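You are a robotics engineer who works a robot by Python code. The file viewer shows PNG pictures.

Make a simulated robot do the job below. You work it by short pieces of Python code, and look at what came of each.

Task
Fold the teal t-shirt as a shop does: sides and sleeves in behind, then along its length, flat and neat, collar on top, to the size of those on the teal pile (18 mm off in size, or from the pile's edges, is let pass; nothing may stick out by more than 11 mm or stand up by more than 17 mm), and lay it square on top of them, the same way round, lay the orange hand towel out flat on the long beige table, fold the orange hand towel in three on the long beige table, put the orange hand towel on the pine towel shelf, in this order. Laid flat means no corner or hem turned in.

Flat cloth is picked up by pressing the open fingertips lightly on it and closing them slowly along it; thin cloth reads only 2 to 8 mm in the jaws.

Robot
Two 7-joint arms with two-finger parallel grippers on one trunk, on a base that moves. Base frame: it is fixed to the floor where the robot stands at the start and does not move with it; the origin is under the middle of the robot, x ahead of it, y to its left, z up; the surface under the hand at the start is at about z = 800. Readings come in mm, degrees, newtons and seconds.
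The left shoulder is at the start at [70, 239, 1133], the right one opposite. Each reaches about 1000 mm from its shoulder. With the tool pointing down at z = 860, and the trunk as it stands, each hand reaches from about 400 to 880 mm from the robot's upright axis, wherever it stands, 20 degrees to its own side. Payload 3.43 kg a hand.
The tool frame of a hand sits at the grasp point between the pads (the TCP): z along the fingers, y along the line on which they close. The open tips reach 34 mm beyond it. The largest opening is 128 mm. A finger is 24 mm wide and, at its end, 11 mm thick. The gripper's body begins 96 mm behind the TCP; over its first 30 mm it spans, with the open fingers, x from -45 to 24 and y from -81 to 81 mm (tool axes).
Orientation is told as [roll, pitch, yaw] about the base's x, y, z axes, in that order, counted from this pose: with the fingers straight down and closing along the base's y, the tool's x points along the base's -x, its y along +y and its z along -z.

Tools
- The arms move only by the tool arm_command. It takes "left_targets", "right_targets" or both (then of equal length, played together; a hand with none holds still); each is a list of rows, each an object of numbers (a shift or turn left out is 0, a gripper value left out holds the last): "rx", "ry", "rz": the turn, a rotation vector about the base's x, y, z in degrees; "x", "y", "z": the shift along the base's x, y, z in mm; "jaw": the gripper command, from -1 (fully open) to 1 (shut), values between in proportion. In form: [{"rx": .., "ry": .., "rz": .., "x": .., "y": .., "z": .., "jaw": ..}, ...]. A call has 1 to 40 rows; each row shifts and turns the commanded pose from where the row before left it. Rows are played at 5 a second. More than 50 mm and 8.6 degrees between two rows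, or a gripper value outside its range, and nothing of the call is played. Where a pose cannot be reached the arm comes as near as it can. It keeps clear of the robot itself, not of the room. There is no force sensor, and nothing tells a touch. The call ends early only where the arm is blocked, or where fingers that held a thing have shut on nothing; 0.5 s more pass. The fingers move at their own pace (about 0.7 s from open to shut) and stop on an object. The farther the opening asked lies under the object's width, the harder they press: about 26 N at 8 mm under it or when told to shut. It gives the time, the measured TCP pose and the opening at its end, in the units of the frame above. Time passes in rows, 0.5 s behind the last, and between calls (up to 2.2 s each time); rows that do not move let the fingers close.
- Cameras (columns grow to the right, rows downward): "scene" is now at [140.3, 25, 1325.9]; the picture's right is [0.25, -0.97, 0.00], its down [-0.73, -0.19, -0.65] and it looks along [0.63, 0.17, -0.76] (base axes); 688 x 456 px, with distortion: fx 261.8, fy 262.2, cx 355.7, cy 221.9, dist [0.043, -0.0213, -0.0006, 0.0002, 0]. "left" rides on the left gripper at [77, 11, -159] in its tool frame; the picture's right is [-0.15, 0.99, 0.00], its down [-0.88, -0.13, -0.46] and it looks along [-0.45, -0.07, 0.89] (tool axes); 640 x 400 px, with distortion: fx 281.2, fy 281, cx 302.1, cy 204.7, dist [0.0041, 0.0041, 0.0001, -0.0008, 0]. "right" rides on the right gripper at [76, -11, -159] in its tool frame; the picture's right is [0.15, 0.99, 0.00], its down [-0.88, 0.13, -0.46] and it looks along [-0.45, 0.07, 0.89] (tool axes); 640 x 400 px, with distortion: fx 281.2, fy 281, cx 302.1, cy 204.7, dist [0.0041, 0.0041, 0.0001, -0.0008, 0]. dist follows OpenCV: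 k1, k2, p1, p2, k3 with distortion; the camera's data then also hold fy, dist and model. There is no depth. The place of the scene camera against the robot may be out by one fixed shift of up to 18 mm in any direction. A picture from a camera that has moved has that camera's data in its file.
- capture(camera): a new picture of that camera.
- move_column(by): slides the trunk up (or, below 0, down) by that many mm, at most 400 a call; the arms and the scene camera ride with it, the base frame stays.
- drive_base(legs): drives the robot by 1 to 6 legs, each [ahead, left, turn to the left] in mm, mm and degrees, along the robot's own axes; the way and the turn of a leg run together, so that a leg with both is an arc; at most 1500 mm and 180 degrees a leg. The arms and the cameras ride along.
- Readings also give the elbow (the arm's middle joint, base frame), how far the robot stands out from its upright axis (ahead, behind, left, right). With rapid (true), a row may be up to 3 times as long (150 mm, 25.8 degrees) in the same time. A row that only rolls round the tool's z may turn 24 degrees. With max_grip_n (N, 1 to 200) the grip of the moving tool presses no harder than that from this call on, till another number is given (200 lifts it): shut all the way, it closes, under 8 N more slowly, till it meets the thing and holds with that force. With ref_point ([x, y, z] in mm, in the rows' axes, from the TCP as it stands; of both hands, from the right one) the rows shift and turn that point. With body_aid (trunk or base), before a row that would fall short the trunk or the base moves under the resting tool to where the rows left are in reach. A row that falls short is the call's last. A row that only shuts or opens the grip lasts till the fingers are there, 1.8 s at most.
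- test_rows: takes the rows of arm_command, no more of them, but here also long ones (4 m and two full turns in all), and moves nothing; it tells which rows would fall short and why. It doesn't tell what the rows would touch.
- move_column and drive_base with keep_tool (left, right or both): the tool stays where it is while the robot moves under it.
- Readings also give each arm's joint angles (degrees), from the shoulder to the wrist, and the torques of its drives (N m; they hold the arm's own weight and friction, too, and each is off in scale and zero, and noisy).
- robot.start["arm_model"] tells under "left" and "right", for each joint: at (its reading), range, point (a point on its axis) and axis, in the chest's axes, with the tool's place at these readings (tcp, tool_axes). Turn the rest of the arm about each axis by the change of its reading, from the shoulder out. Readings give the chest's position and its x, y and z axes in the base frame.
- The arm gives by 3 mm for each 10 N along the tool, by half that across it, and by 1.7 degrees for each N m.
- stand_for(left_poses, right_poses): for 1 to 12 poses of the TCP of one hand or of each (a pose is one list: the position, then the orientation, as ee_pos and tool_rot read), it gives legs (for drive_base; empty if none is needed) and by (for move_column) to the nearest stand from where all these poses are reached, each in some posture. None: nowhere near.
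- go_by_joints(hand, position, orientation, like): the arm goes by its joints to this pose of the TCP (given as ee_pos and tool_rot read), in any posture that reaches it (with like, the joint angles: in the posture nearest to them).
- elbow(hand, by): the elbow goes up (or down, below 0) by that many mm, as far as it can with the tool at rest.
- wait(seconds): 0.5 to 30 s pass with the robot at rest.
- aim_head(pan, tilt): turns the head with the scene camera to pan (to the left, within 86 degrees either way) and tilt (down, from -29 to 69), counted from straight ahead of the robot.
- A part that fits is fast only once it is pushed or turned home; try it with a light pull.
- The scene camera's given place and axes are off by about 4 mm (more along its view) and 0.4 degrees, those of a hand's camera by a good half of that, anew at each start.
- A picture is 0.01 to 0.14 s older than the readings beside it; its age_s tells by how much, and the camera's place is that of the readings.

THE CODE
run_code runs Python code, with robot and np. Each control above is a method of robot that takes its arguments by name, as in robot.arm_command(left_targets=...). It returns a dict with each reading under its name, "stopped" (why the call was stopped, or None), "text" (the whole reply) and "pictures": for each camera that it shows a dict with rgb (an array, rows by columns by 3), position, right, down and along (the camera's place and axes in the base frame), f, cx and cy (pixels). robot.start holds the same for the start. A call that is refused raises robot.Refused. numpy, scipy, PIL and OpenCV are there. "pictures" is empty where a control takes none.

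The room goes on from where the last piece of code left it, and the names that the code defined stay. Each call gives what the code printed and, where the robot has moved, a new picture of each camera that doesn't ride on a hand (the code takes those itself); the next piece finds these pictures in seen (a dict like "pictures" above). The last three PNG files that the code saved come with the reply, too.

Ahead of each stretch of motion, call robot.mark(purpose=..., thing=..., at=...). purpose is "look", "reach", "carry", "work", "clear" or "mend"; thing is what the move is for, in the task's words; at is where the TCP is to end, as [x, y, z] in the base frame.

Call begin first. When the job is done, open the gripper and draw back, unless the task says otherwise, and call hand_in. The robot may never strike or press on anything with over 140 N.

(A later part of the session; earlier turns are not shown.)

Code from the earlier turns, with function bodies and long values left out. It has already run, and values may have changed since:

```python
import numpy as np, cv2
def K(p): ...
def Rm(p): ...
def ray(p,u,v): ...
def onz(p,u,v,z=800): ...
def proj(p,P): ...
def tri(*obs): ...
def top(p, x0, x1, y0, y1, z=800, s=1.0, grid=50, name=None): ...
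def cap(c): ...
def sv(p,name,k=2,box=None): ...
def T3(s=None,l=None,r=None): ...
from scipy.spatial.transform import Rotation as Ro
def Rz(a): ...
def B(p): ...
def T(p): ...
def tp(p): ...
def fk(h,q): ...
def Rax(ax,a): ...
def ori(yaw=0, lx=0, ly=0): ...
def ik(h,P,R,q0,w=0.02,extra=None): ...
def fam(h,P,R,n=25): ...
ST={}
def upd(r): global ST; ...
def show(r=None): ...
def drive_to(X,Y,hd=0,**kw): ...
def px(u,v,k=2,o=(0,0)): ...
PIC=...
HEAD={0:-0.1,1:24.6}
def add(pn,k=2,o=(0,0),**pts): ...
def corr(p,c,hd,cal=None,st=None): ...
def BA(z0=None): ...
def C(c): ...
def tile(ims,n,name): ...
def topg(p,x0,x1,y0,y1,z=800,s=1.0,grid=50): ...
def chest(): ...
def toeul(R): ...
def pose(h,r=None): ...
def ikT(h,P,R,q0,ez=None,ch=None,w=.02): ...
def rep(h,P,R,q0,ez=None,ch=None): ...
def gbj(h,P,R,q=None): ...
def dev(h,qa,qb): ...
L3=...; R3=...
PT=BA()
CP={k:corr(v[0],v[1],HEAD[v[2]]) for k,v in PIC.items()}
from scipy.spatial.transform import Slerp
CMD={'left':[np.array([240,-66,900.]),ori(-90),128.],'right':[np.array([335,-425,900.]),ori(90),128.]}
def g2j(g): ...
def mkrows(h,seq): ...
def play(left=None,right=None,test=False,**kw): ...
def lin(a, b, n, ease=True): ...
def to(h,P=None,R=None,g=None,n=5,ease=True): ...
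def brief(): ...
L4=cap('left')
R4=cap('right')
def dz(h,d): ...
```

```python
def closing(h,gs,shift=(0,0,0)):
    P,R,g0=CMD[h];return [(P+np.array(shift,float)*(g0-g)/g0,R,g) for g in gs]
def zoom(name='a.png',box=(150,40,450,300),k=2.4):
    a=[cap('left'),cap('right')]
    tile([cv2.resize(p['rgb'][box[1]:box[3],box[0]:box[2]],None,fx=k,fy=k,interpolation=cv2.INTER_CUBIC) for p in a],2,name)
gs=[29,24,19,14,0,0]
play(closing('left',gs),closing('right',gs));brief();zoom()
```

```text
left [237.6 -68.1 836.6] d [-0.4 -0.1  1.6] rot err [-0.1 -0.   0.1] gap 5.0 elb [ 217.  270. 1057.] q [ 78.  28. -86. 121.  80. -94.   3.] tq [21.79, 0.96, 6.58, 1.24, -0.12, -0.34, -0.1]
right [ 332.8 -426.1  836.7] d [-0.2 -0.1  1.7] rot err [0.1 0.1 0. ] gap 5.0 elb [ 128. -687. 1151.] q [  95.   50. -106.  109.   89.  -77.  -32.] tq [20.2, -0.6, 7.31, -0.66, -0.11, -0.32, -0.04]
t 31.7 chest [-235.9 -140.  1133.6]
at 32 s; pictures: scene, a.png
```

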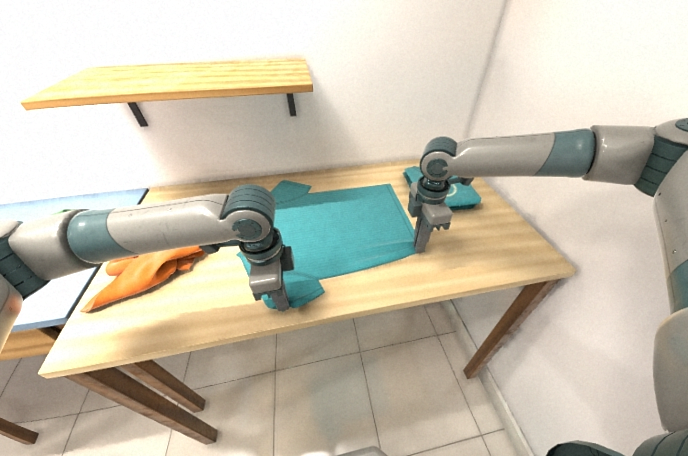

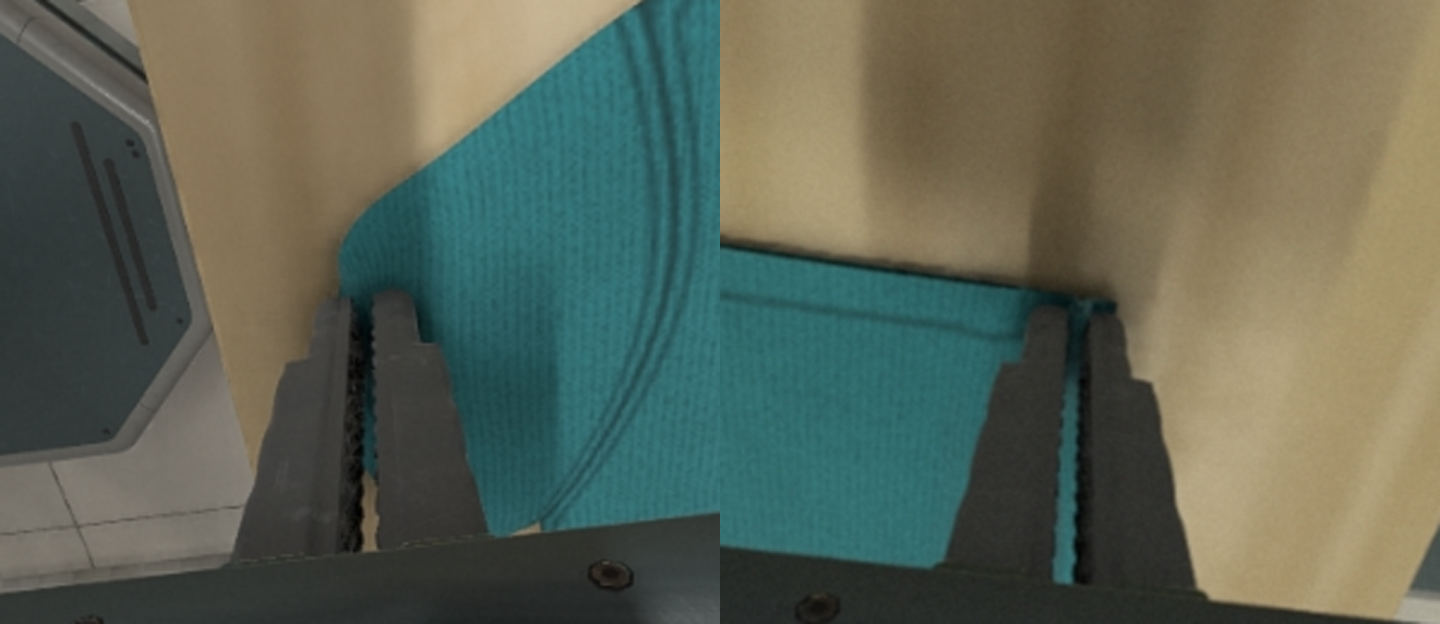

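```python
def tcp(tip,R): return np.array(tip,float)-34*R[:,2]
def tip(h,cmd=True):
    P,R=CMD[h][:2] if cmd else pose(h);return P+34*R[:,2]
def tto(h,tp_=None,R=None,g=None,n=5,ease=True,start=None):
    a=start or CMD[h];R=a[1] if R is None else R
    t0=a[0]+34*a[1][:,2]
    s=lin((t0,a[1],a[2]),(t0 if tp_ is None else tp_,R,a[2] if g is None else g),n,ease)
    return [(tcp(t,r),r,gg) for t,r,gg in s]
def chain(h,*legs):
    o=[];cur=CMD[h]
    for l in legs:
        o+=tto(h,start=cur,**l);cur=o[-1]
    return o
robot.mark(purpose="work",thing="teal t-shirt",at=B([138,-68,848]).tolist())
l=chain('left',dict(tp_=[233,-68,812],n=1),dict(tp_=[138,-68,814],n=8))
r=chain('right',dict(tp_=[328,-426,812],n=1),dict(tp_=[233,-426,814],R=ori(90,18),n=8))
play(l,r);brief()
Sx=C('scene');La=C('left');Ra=C('right')
top(Sx,60,720,-560,140,z=803,s=1.3,name='b.png')
sv(La,'a.png',1.5);sv(Ra,'c.png',1.5)
```

```text
left [138.4 -67.6 848.7] d [0.4 0.4 0.7] rot err [ 0.  -0.1  0.1] gap 5.0 elb [ 221.  258. 1050.] q [ 78.  26. -86. 137.  81. -97.  21.] tq [20.5, -0.28, 6.41, 1.67, 0.16, -0.07, -0.04]
right [ 243.  -426.3  846.3] d [-0.5 -0.3 -0. ] rot err [ 0.  -0.2  0.1] gap 5.0 elb [ 122. -693. 1155.] q [  97.   51. -108.  112.  104.  -85.  -32.] tq [20.92, -1.6, 7.91, -0.51, 0.33, -0.54, 0.01]
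t 34.0 chest [-235.5 -140.1 1130.4]
at 34 s; pictures: scene, b.png, a.png, c.png
```

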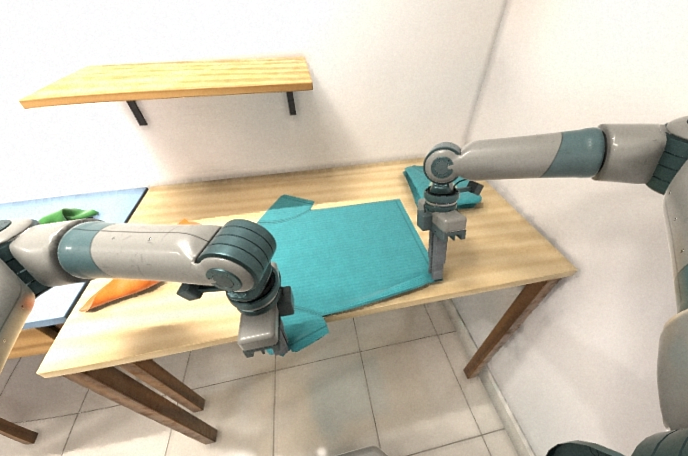

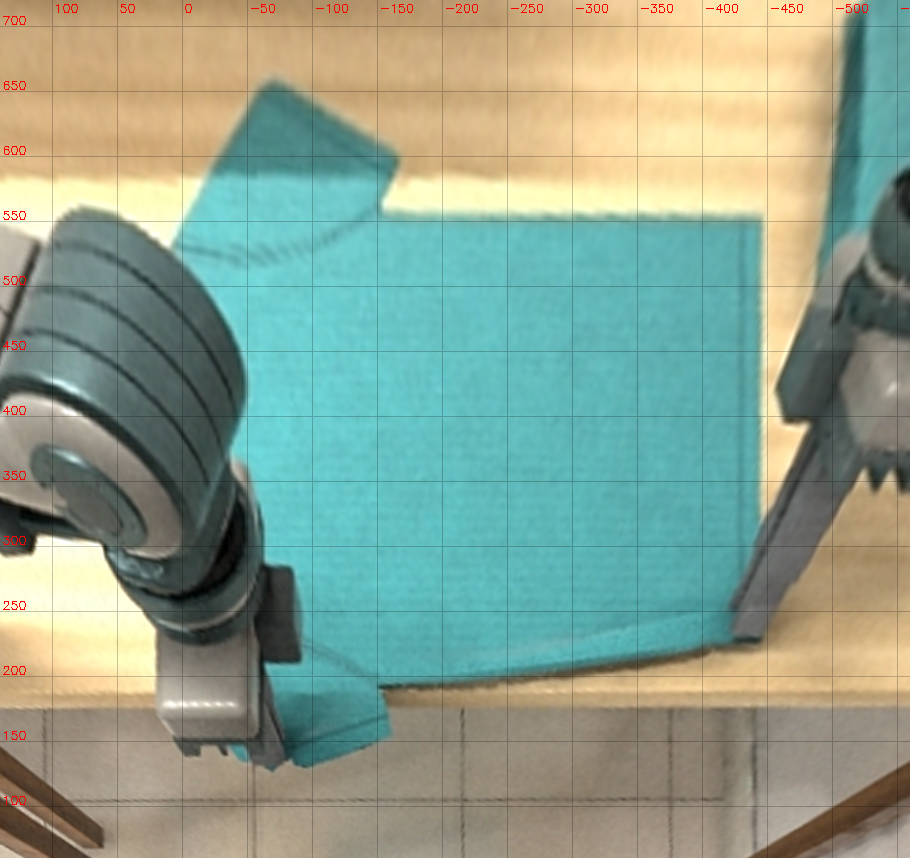

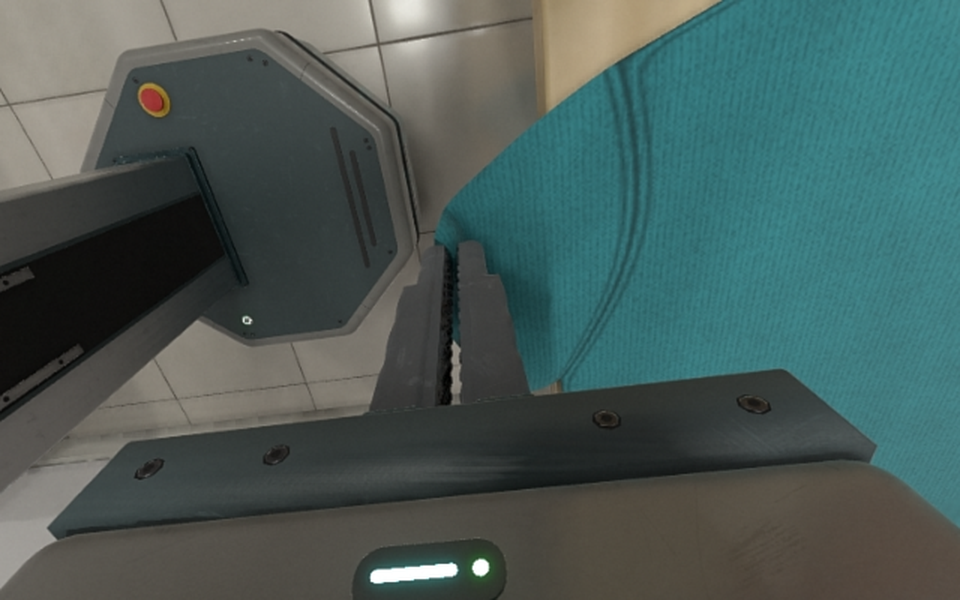

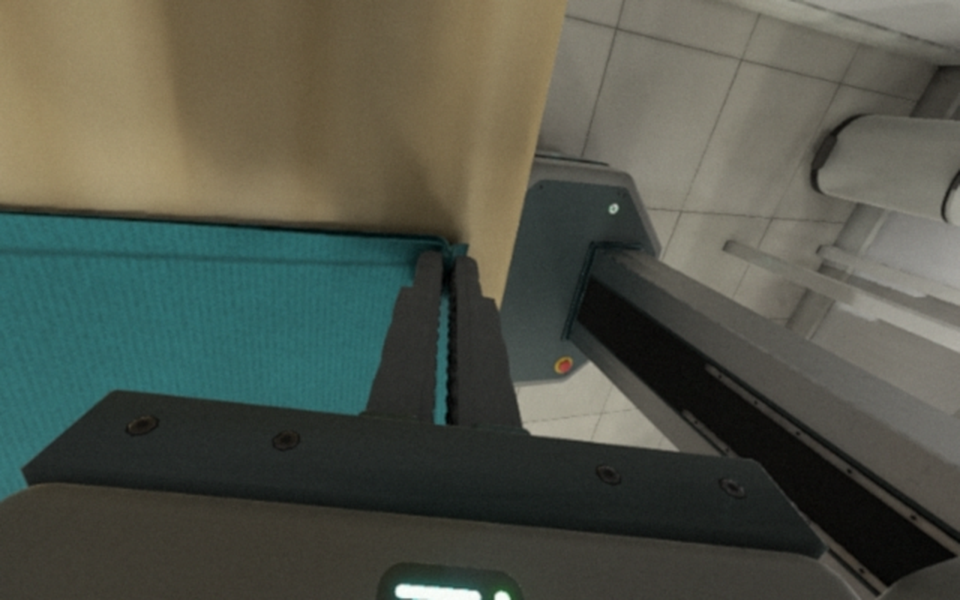

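```python
def arc(h,end,hgt,Rend,n=14,rot_ease=1.0):
    t0=tip(h);R0_=CMD[h][1];g=CMD[h][2];sl=Slerp([0,1],Ro.from_matrix([R0_,Rend]));o=[];end=np.array(end,float)
    for i in range(1,n+1):
        t=i/n;t=.5*t+.5*t*t*(3-2*t);s=(1-np.cos(np.pi*t))/2
        p=t0*(1-s)+end*s+[0,0,hgt*np.sin(np.pi*t)]
        R=sl([min(1,t**rot_ease)]).as_matrix()[0];o.append((tcp(p,R),R,g))
    return o
l=arc('left',[398,-68,824],92,ori(-90,22),16);r=arc('right',[311,-426,821],20,ori(90,45),16)
robot.mark(purpose="work",thing="teal t-shirt",at=B(l[-1][0]).tolist())
play(l,r,test=True)
q=ST['left_joint angles']
for P,R,g in l[::3]+l[-1:]: q=rep('left',P,R,q)
```

```text
every row is in reach
left [139. -68. 859.] q [ 79.  26. -85. 137.  84. -97.  20.] err 0.0 elb [ 224.  258. 1056.] wr [ 143.  -68. 1095.]
left [166. -68. 904.] q [ 83.  27. -80. 130.  94. -98.  13.] err 0.0 elb [ 226.  263. 1086.] wr [ 185.  -68. 1139.]
left [242. -68. 941.] q [  85.   26.  -77.  114.  100. -102.   -1.] err 0.0 elb [ 229.  259. 1106.] wr [ 280.  -68. 1174.]
left [337. -68. 936.] q [  86.   22.  -78.   91.  100. -105.  -19.] err 0.0 elb [ 241.  227. 1106.] wr [ 396.  -68. 1164.]
left [397. -68. 895.] q [  84.   16.  -80.   71.   98. -106.  -33.] err 0.0 elb [ 251.  185. 1090.] wr [ 473.  -68. 1118.]
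left [411. -68. 856.] q [  81.   13.  -82.   62.   97. -106.  -39.] err 0.0 elb [ 253.  163. 1071.] wr [ 499.  -68. 1074.]
left [411. -68. 856.] q [  81.   13.  -82.   62.   97. -106.  -39.] err 0.0 elb [ 253.  163. 1071.] wr [ 499.  -68. 1074.]
at 34 s; pictures: scene
```

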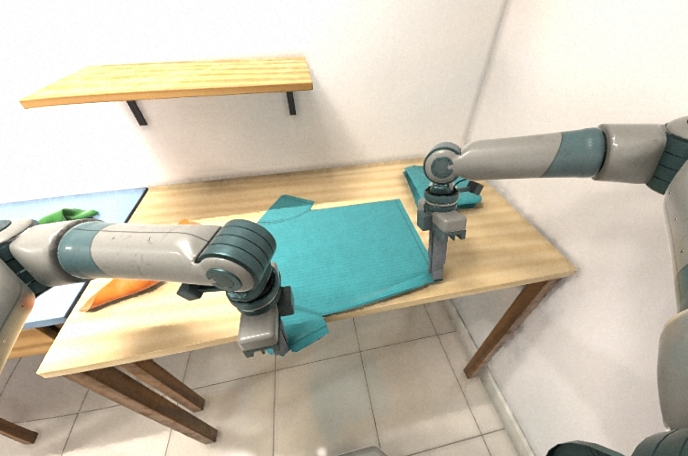

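```python
play(l,r);brief()
def look(z=808,x0=150,x1=700,y0=-560,y1=140,s=1.3):
    global Sx,La,Ra
    Sx=C('scene');La=C('left');Ra=C('right')
    top(Sx,x0,x1,y0,y1,z=z,s=s,name='b.png')
    sv(La,'a.png',1.7);sv(Ra,'c.png',1.7)
look()
```

```text
left [410.2 -67.9 855.5] d [-0.6  0.1 -0. ] rot err [ 0.2 -0.  -0.1] gap 5.0 elb [ 251.  168. 1086.] q [  83.   14.  -86.   64.  100. -103.  -38.] tq [29.78, 0.04, 6.76, 1.35, 0.18, -0.31, 0.02]
right [ 334.8 -425.8  845. ] d [-0.3  0.2 -0. ] rot err [ 0.   0.1 -0.1] gap 4.6 elb [ 213. -573. 1127.] q [  91.   31. -113.   66.  124. -108.  -57.] tq [27.98, -0.42, 6.57, -1.84, 0.38, -0.81, -0.05]
t 37.8 chest [-234.1 -140.  1132.5]
at 38 s; pictures: scene, b.png, a.png, c.png
```

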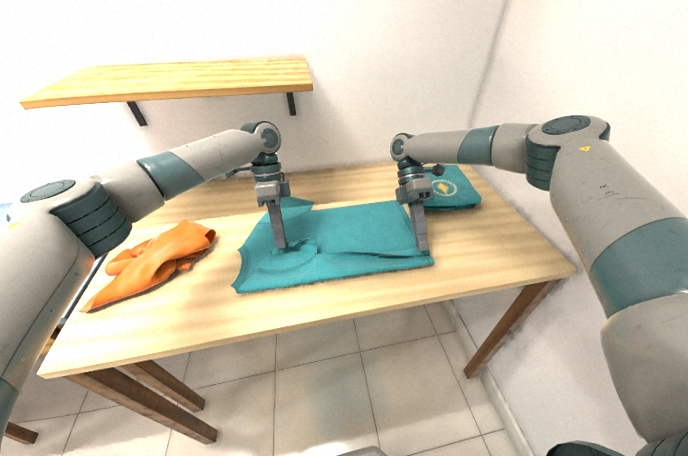

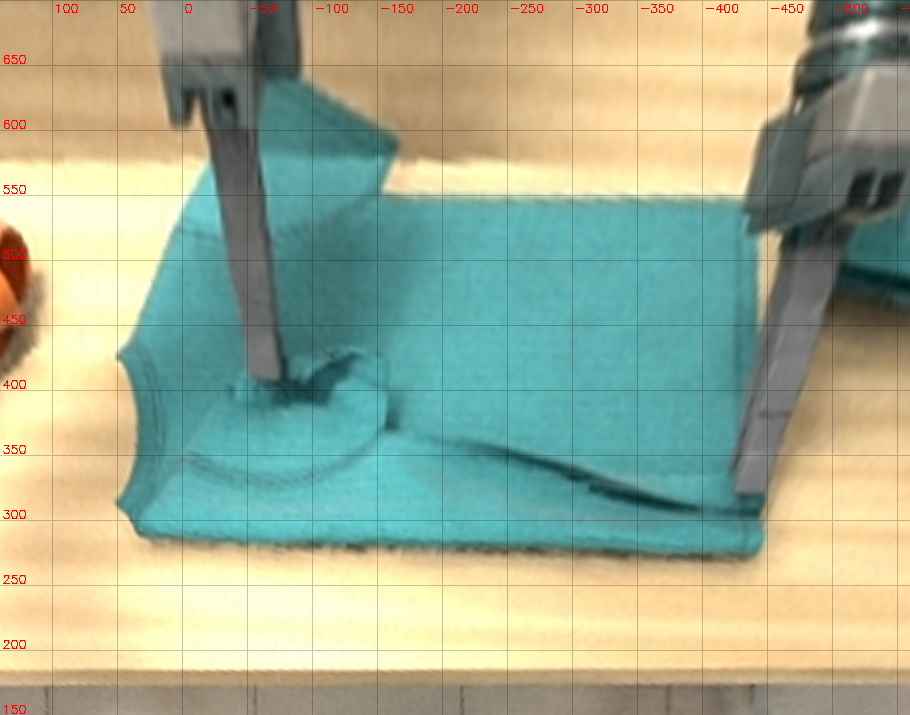

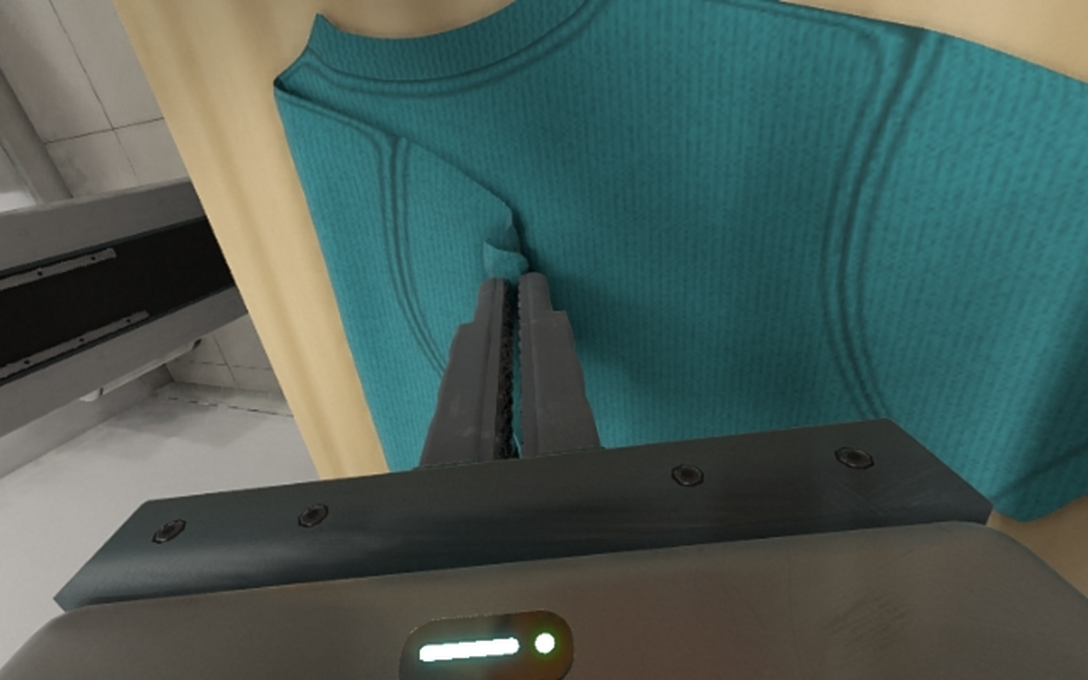

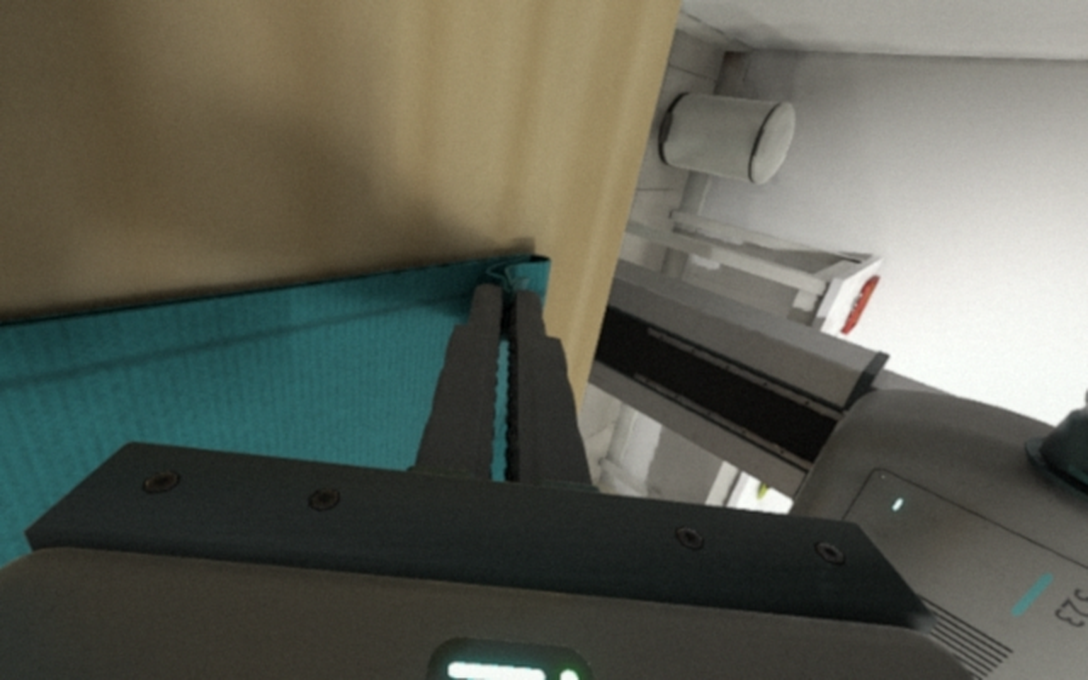

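```python
def pt(p,u,v,z,k=1.7,o=(0,0)): return onz(p,*px(u,v,k,o),z).round(1)
for z in(803,808,813): print(z,'shoulder fold',pt(La,274,82,z),'fold mid',pt(La,340,320,z),pt(La,388,468,z),'collar',pt(La,319,14,z),'hemfold',pt(Ra,551,262,z))
tile([topg(La,230,520,-200,80,z=807,s=2.4,grid=20),topg(Sx,230,520,-200,80,z=807,s=2.4,grid=20)],2,'a.png')
sv(Ra,'b.png',8,(250,120,370,200))
sv(Sx,'c.png',6,(220,190,450,310))
```

```text
803 shoulder fold [281.5  33.2 803. ] fold mid [271.8 -90.2 803. ] [ 269.6 -205.5  803. ] collar [318.1  52.9 803. ] hemfold [ 266.  -437.1  803. ]
808 shoulder fold [286.5  32.5 808. ] fold mid [277.1 -87.7 808. ] [ 275. -200.  808.] collar [322.3  51.8 808. ] hemfold [ 272.4 -439.4  808. ]
813 shoulder fold [291.6  31.9 813. ] fold mid [282.4 -85.2 813. ] [ 280.3 -194.6  813. ] collar [326.4  50.7 813. ] hemfold [ 278.9 -441.8  813. ]
at 38 s; pictures: a.png, b.png, c.png
```

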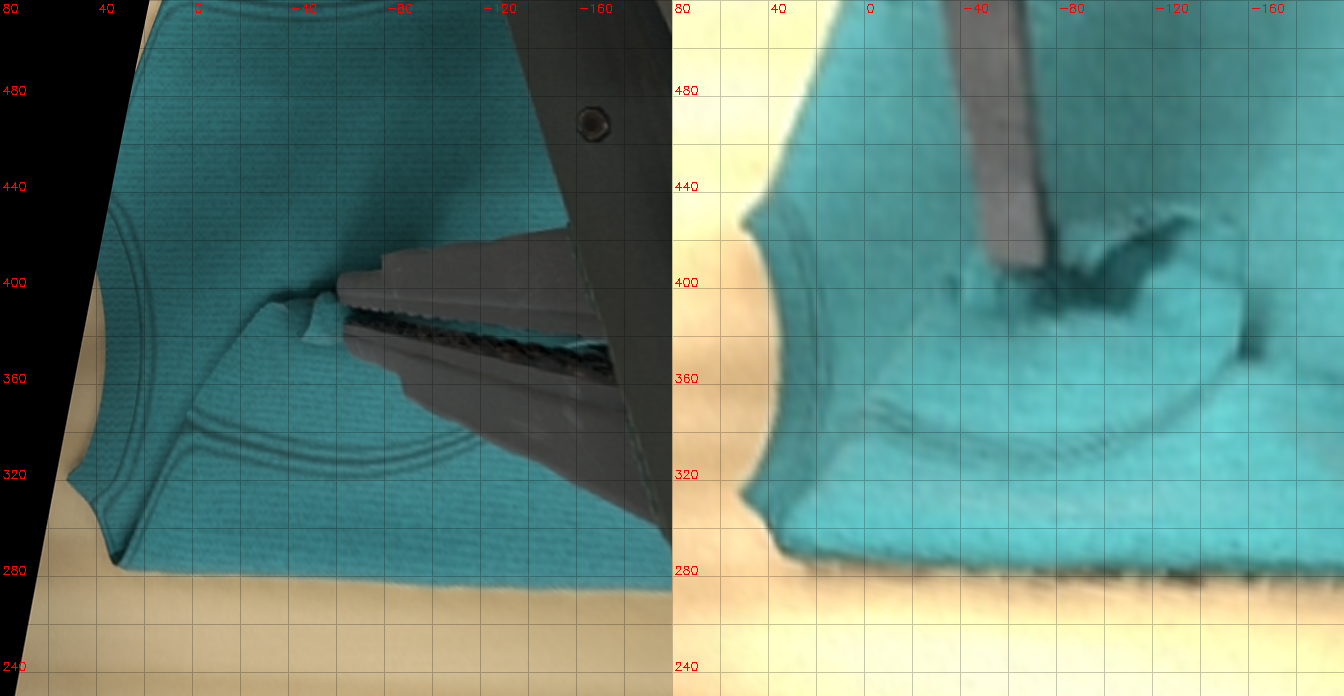

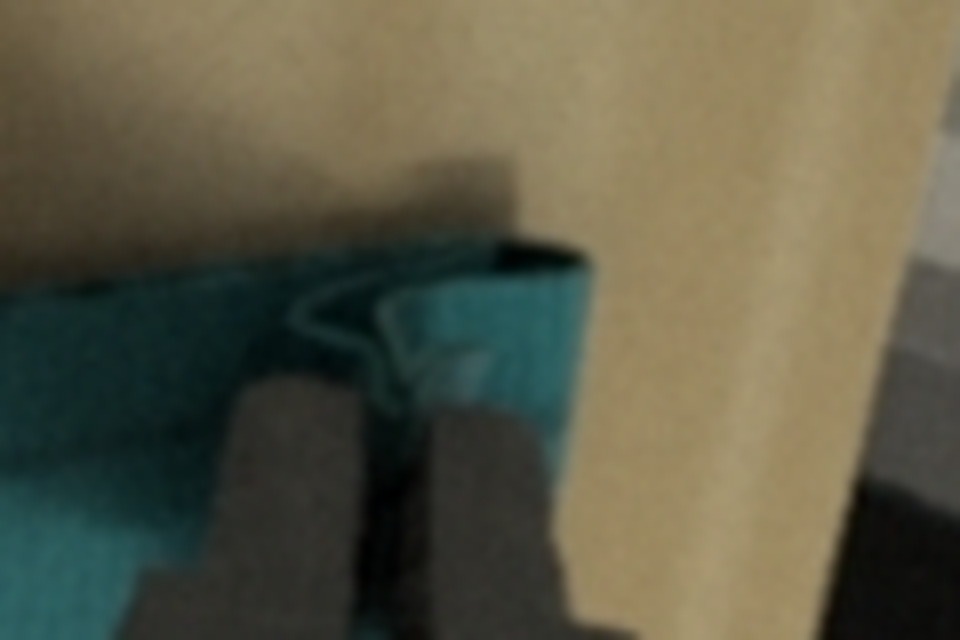

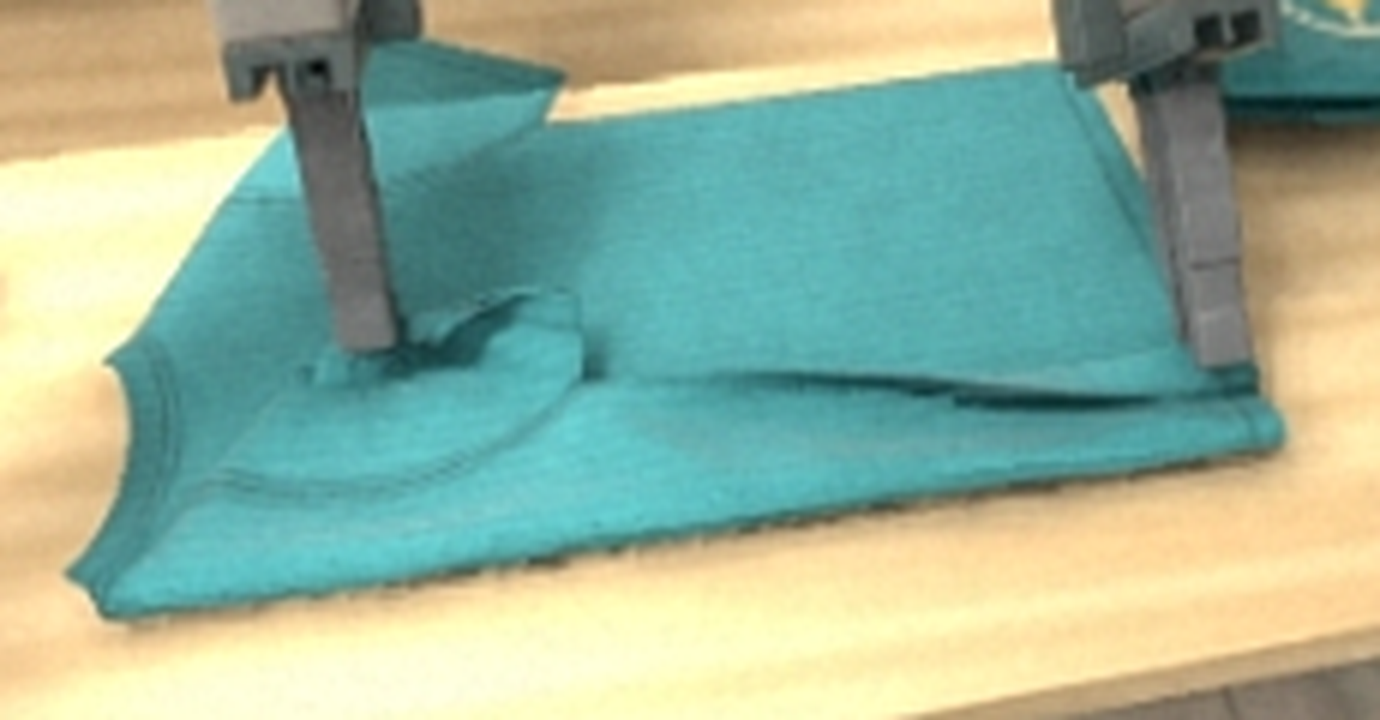

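```python
play(tto('left',[385,-68,828],n=3),tto('right',[317,-426,822],n=3));brief()
Sx=C('scene');La=C('left');Ra=C('right')
tile([topg(La,230,520,-200,80,z=808,s=2.4,grid=20),topg(Ra,230,520,-520,-240,z=810,s=2.4,grid=20)],2,'a.png')
top(Sx,220,600,-500,100,z=806,s=2.2,grid=20,name='b.png')
```

```text
left [398.  -68.3 859.8] d [ 0.3 -0.3  0.3] rot err [ 0.2 -0.1 -0. ] gap 4.6 elb [ 249.  179. 1086.] q [  83.   15.  -85.   68.  100. -103.  -36.] tq [29.26, -0.06, 7.66, 1.43, 0.38, -0.42, -0.02]
right [ 340.9 -426.2  845.8] d [-0.2 -0.2 -0.2] rot err [ 0.   0.1 -0.1] gap 4.6 elb [ 216. -568. 1126.] q [  91.   30. -113.   64.  124. -108.  -58.] tq [27.36, -0.26, 6.66, -2.27, 0.23, -1.01, -0.06]
t 38.9 chest [-234.1 -139.9 1132.5]
at 39 s; pictures: scene, a.png, b.png
```

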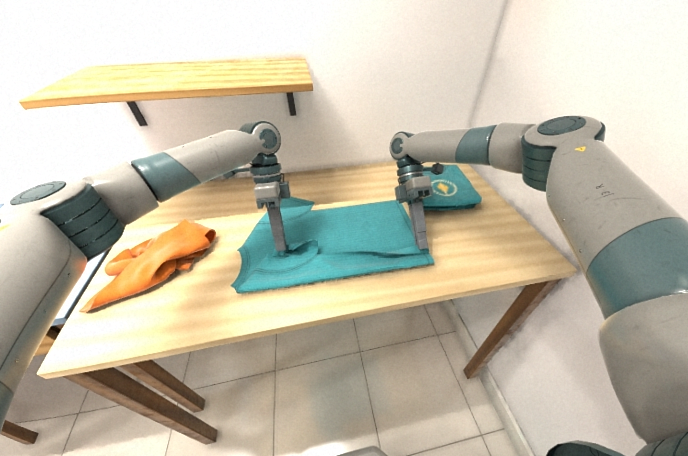

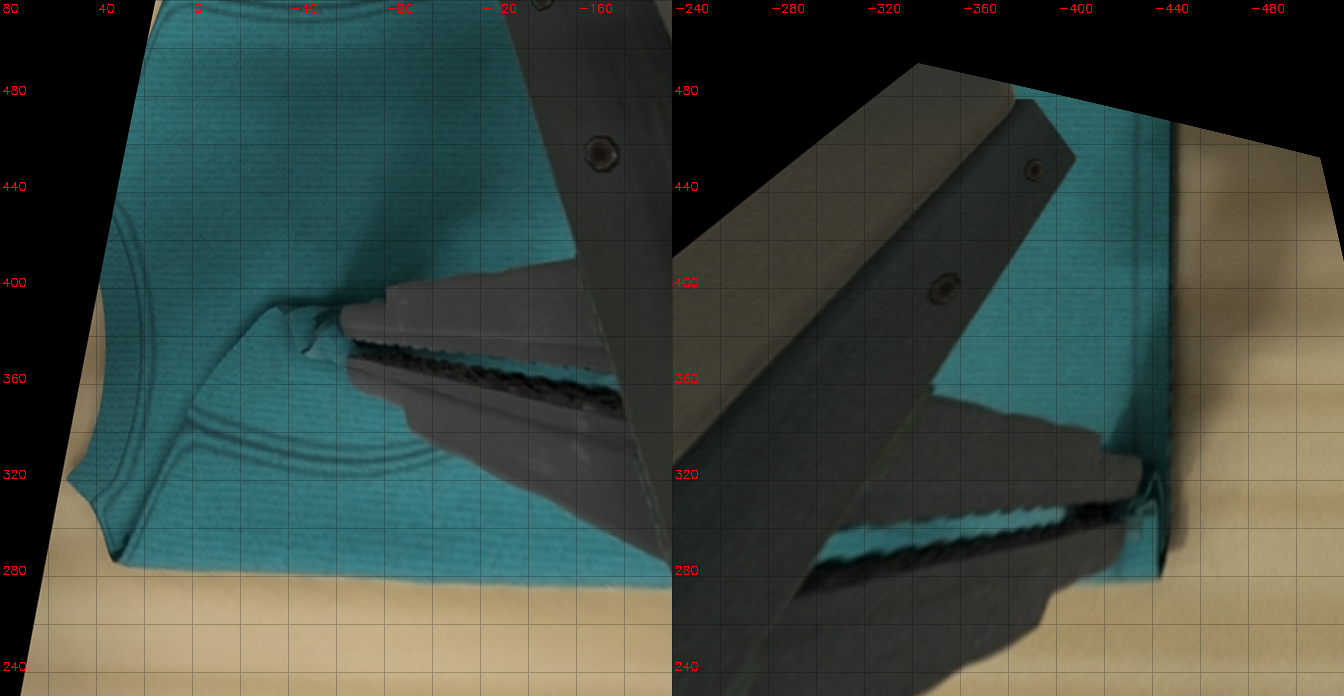

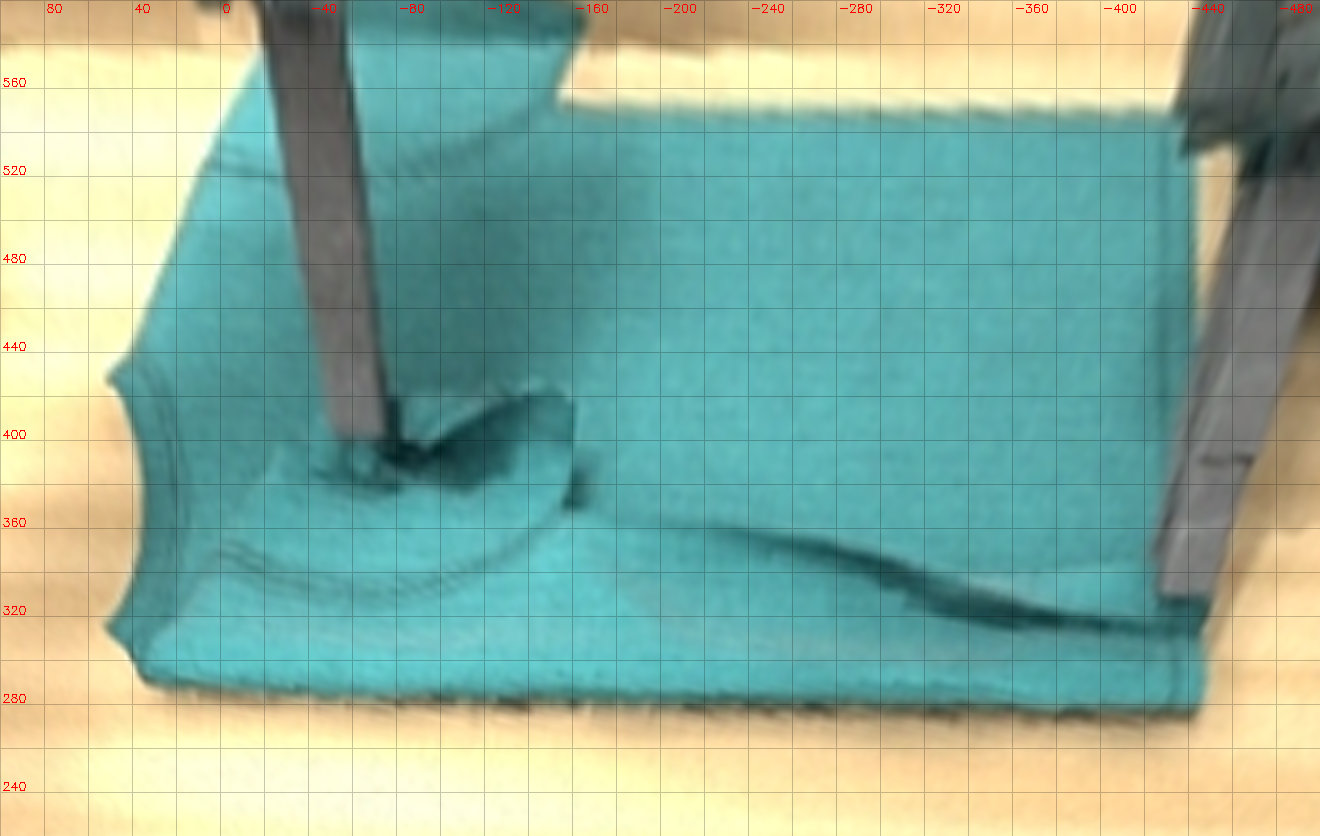

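```python
l=chain('left',dict(tp_=[396,-68,821],n=2),dict(tp_=[398,-68,821],g=26,n=2),dict(tp_=[399,-68,821],n=1))
r=chain('right',dict(tp_=[324,-426,822],R=ori(90,40),n=2),dict(tp_=[325,-426,824],R=ori(90,35),g=22,n=2),dict(tp_=[326,-426,824],n=1))
play(l,r);brief()
Sx=C('scene');zoom('a.png');sv(Sx,'c.png',6,(220,190,450,310))
```

```text
left [411.5 -68.1 852.9] d [-0.2 -0.1  0.4] rot err [ 0.2  0.  -0. ] gap 25.7 elb [ 251.  167. 1083.] q [  83.   13.  -86.   63.   99. -104.  -39.] tq [30.83, -0.69, 7.05, 1.34, 0.24, -0.31, -0.12]
right [ 345.3 -426.6  851.8] d [-0.2 -0.6 -0.1] rot err [ 0.   0.1 -0. ] gap 21.8 elb [ 200. -597. 1146.] q [  94.   35. -112.   74.  119. -100.  -54.] tq [27.25, -0.03, 7.51, -1.55, 0.35, -0.83, -0.07]
t 40.5 chest [-234.2 -140.1 1132.5]
at 41 s; pictures: scene, a.png, c.png
```

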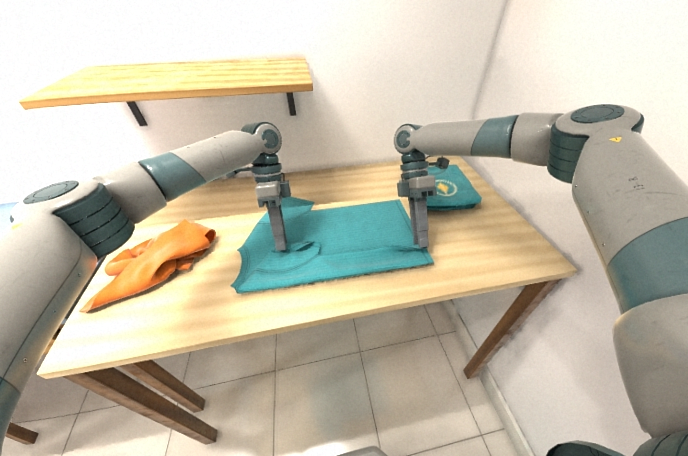

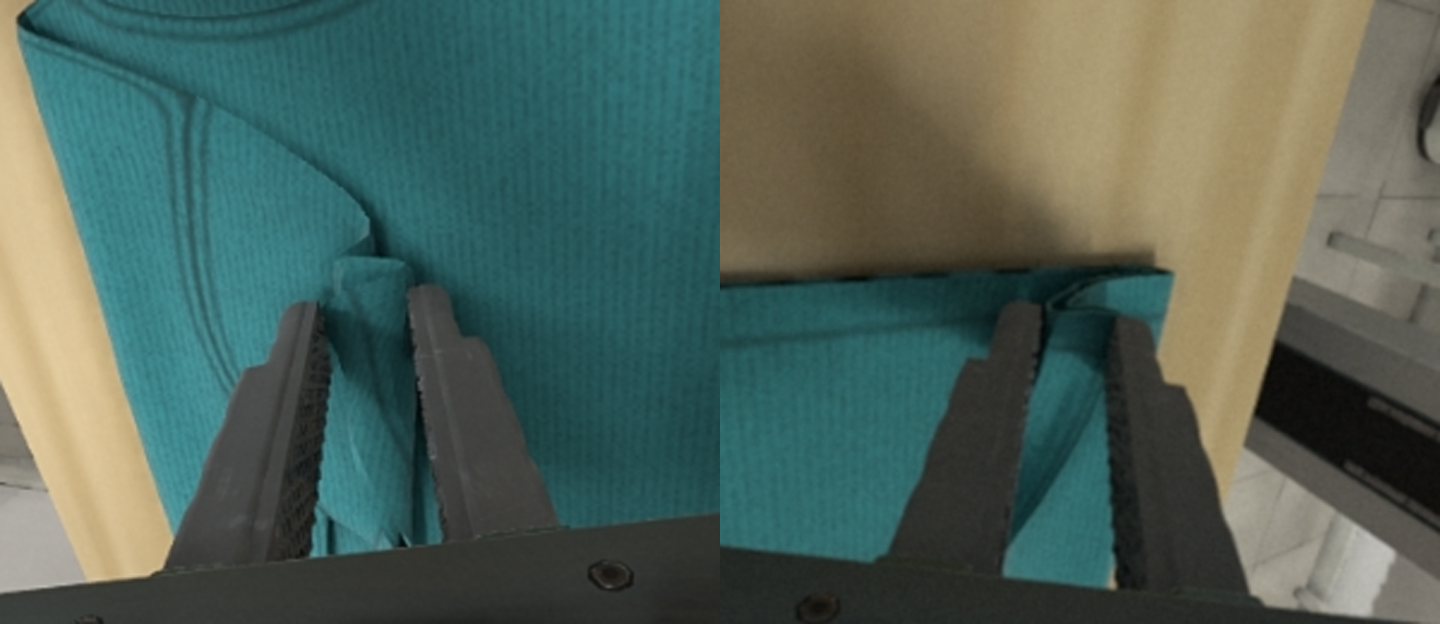

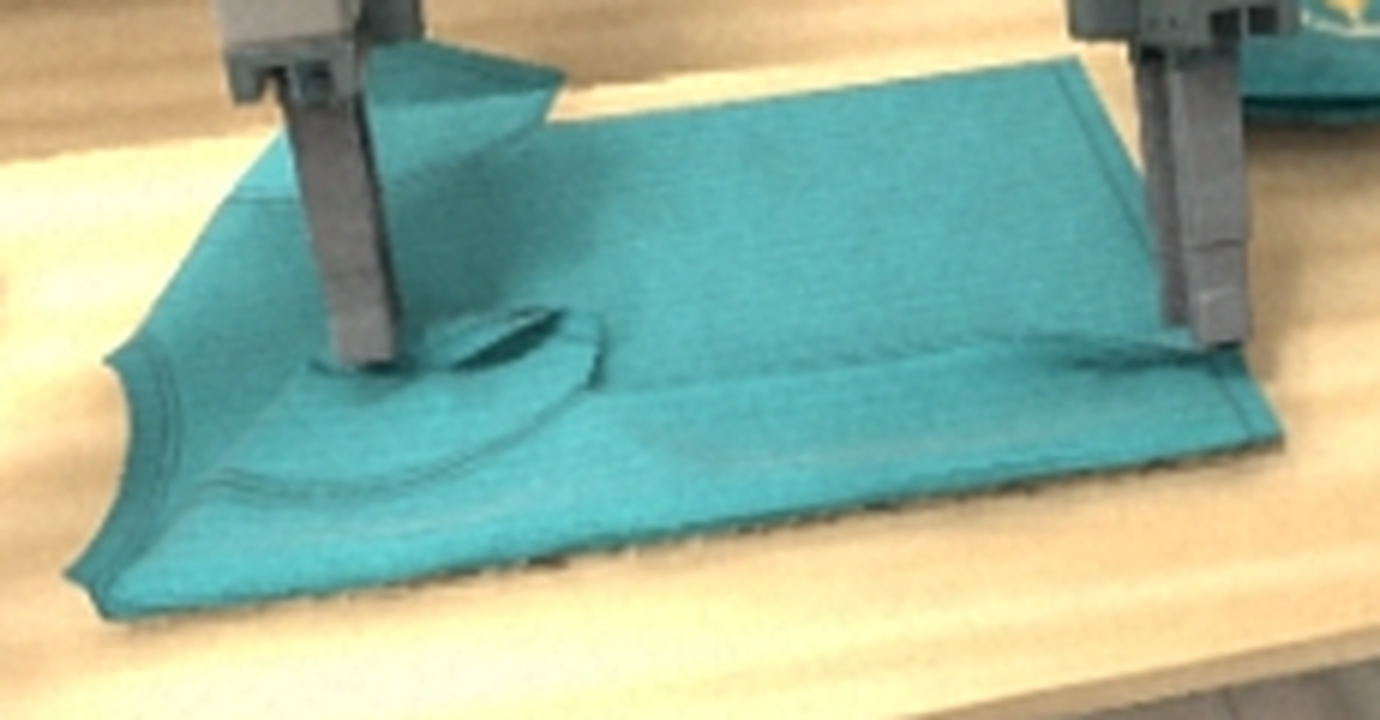

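```python
l=chain('left',dict(tp_=[415,-68,814],R=ori(-90,8),n=3,ease=False),dict(tp_=[462,-68,812],R=ori(-90,0),n=4,ease=False),dict(tp_=[472,-68,835],n=2))
r=chain('right',dict(tp_=[345,-426,817],R=ori(90,15),n=3,ease=False),dict(tp_=[385,-426,813],R=ori(90,0),n=4,ease=False),dict(tp_=[405,-426,840],n=2))
play(l,r);brief()
Sx=C('scene');zoom('a.png',(100,0,500,300),1.8);sv(Sx,'c.png',6,(220,190,450,310))
```

```text
left [471.8 -68.  868.8] d [-0.2  0.  -0.2] rot err [-0.1 -0.   0. ] gap 25.7 elb [ 249.  192. 1106.] q [ 86.  17. -87.  72.  86. -90. -35.] tq [30.42, -0.4, 7.96, 0.54, -0.13, -0.15, 0.0]
right [ 404.1 -426.9  873.8] d [-0.9 -0.9 -0.2] rot err [0.1 0.  0. ] gap 21.8 elb [ 157. -651. 1188.] q [ 102.   44. -111.   95.   97.  -76.  -41.] tq [24.6, -2.52, 8.82, -2.01, 0.03, -0.31, -0.05]
t 43.0 chest [-234.5 -140.3 1132. ]
at 43 s; pictures: scene, a.png, c.png
```

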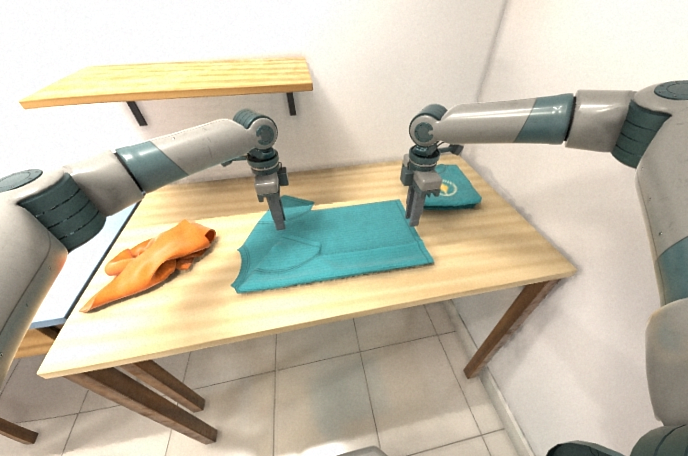

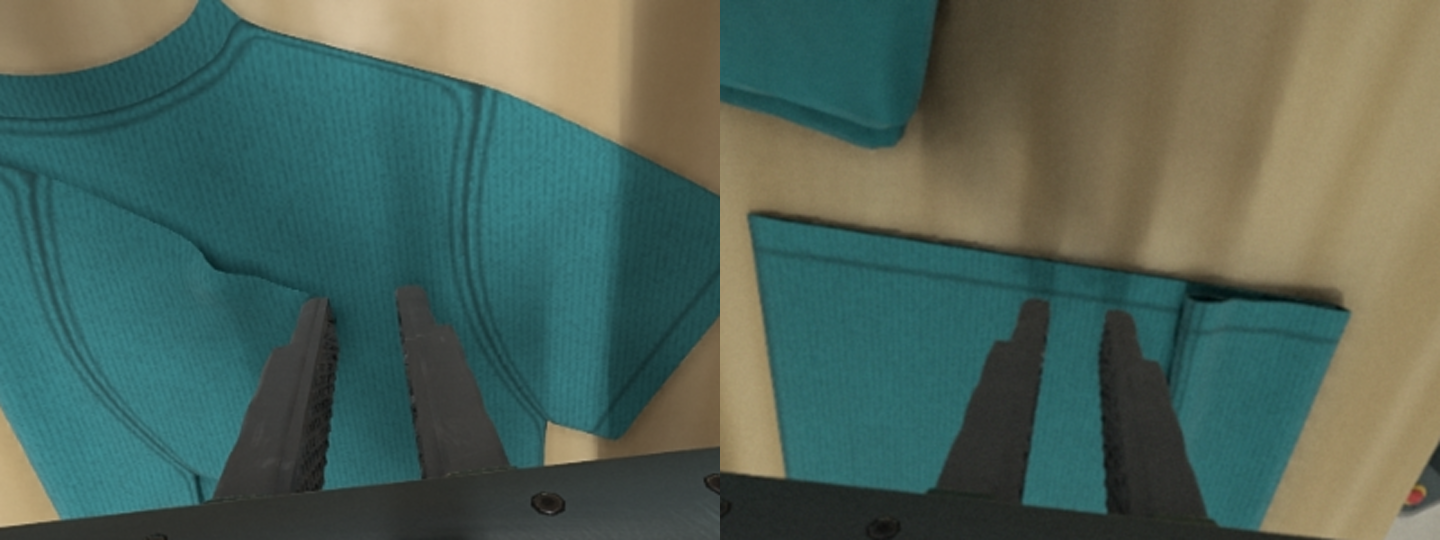

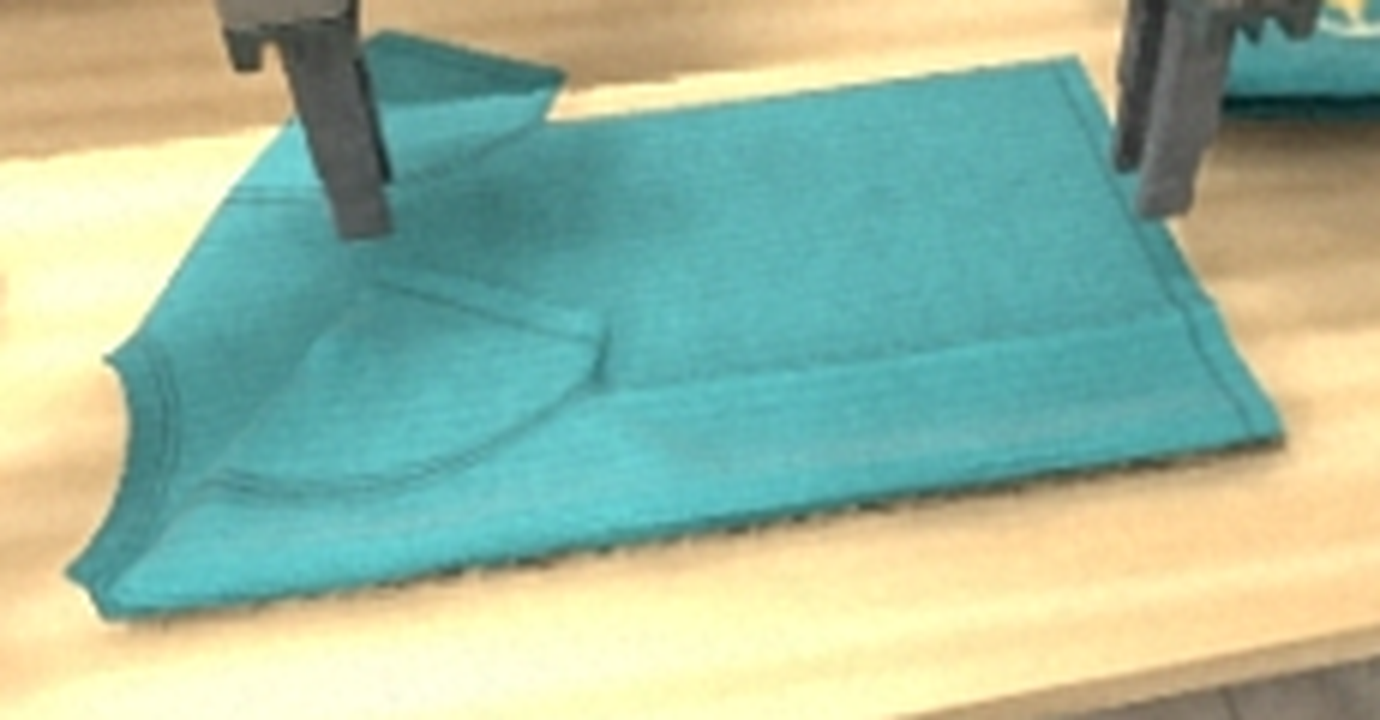

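```python
La=C('left');Ra=C('right')
tile([topg(La,250,690,-200,80,z=804,s=2,grid=20),topg(Ra,250,690,-560,-280,z=804,s=2,grid=20)],2,'a.png')
d=ray(CP['S0'],*px(826,163));o=CP['S0']['position'];print('shelf underside',o+d*(547.5-o[0])/d[0])
def chs(X,Y,hd,z=1132): return np.array([X,Y,z])+Rz(hd)@[6,0,0],Rz(hd)
ch=chs(-195,-130,-13)
q=ST['left_joint angles']
for t,R in[([472,-68,835],ori(-90)),([628,-66,803],ori(-90)),([600,-66,835],ori(-90,-12)),([480,-66,905],ori(-90,-25)),([350,-66,825],ori(-90,-35))]: q=rep('left',tcp(t,R),R,q,ch=ch)
q=ST['right_joint angles']
for t,R in[([404,-426,840],ori(90)),([531,-426,803],ori(90)),([480,-426,835],ori(90,-20)),([432,-426,822],ori(90,-38))]: q=rep('right',tcp(t,R),R,q,ch=ch)
```

```text
shelf underside [ 547.5        -202.17895641 1151.05473563]
left [472. -68. 869.] q [ 85.  38. -86.  96.  86. -91. -19.] err 0.0 elb [ 330.  239. 1103.] wr [ 472.  -68. 1105.]
left [628. -66. 837.] q [ 84.  24. -87.  52.  85. -87. -48.] err 0.0 elb [ 355.  133. 1093.] wr [ 628.  -66. 1073.]
left [593. -66. 868.] q [ 85.  34. -87.  79.  76. -83. -31.] err 0.0 elb [ 342.  205. 1104.] wr [ 544.  -66. 1099.]
left [466. -66. 936.] q [ 88.  43. -85. 117.  66. -92.  -4.] err 0.0 elb [ 319.  268. 1127.] wr [ 366.  -66. 1150.]
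left [330. -66. 853.] q [  76.   39.  -93.  143.   42. -106.   21.] err 0.0 elb [ 318.  249. 1045.] wr [ 195.  -66. 1046.]
right [ 404. -426.  874.] q [ 100.   29. -109.   92.   98.  -76.  -43.] err 0.0 elb [ 158. -645. 1187.] wr [ 404. -426. 1110.]
right [ 531. -426.  837.] q [  92.   13. -107.   54.  101.  -78.  -64.] err 0.0 elb [ 220. -544. 1136.] wr [ 531. -426. 1073.]
right [ 468. -426.  867.] q [  95.   31. -104.   95.   76.  -66.  -35.] err 0.0 elb [ 151. -658. 1156.] wr [ 388. -426. 1089.]
right [ 411. -426.  849.] q [  86.   41. -101.  118.   43.  -66.  -14.] err 0.0 elb [  97. -711. 1102.] wr [ 266. -426. 1035.]
at 43 s; pictures: a.png
```

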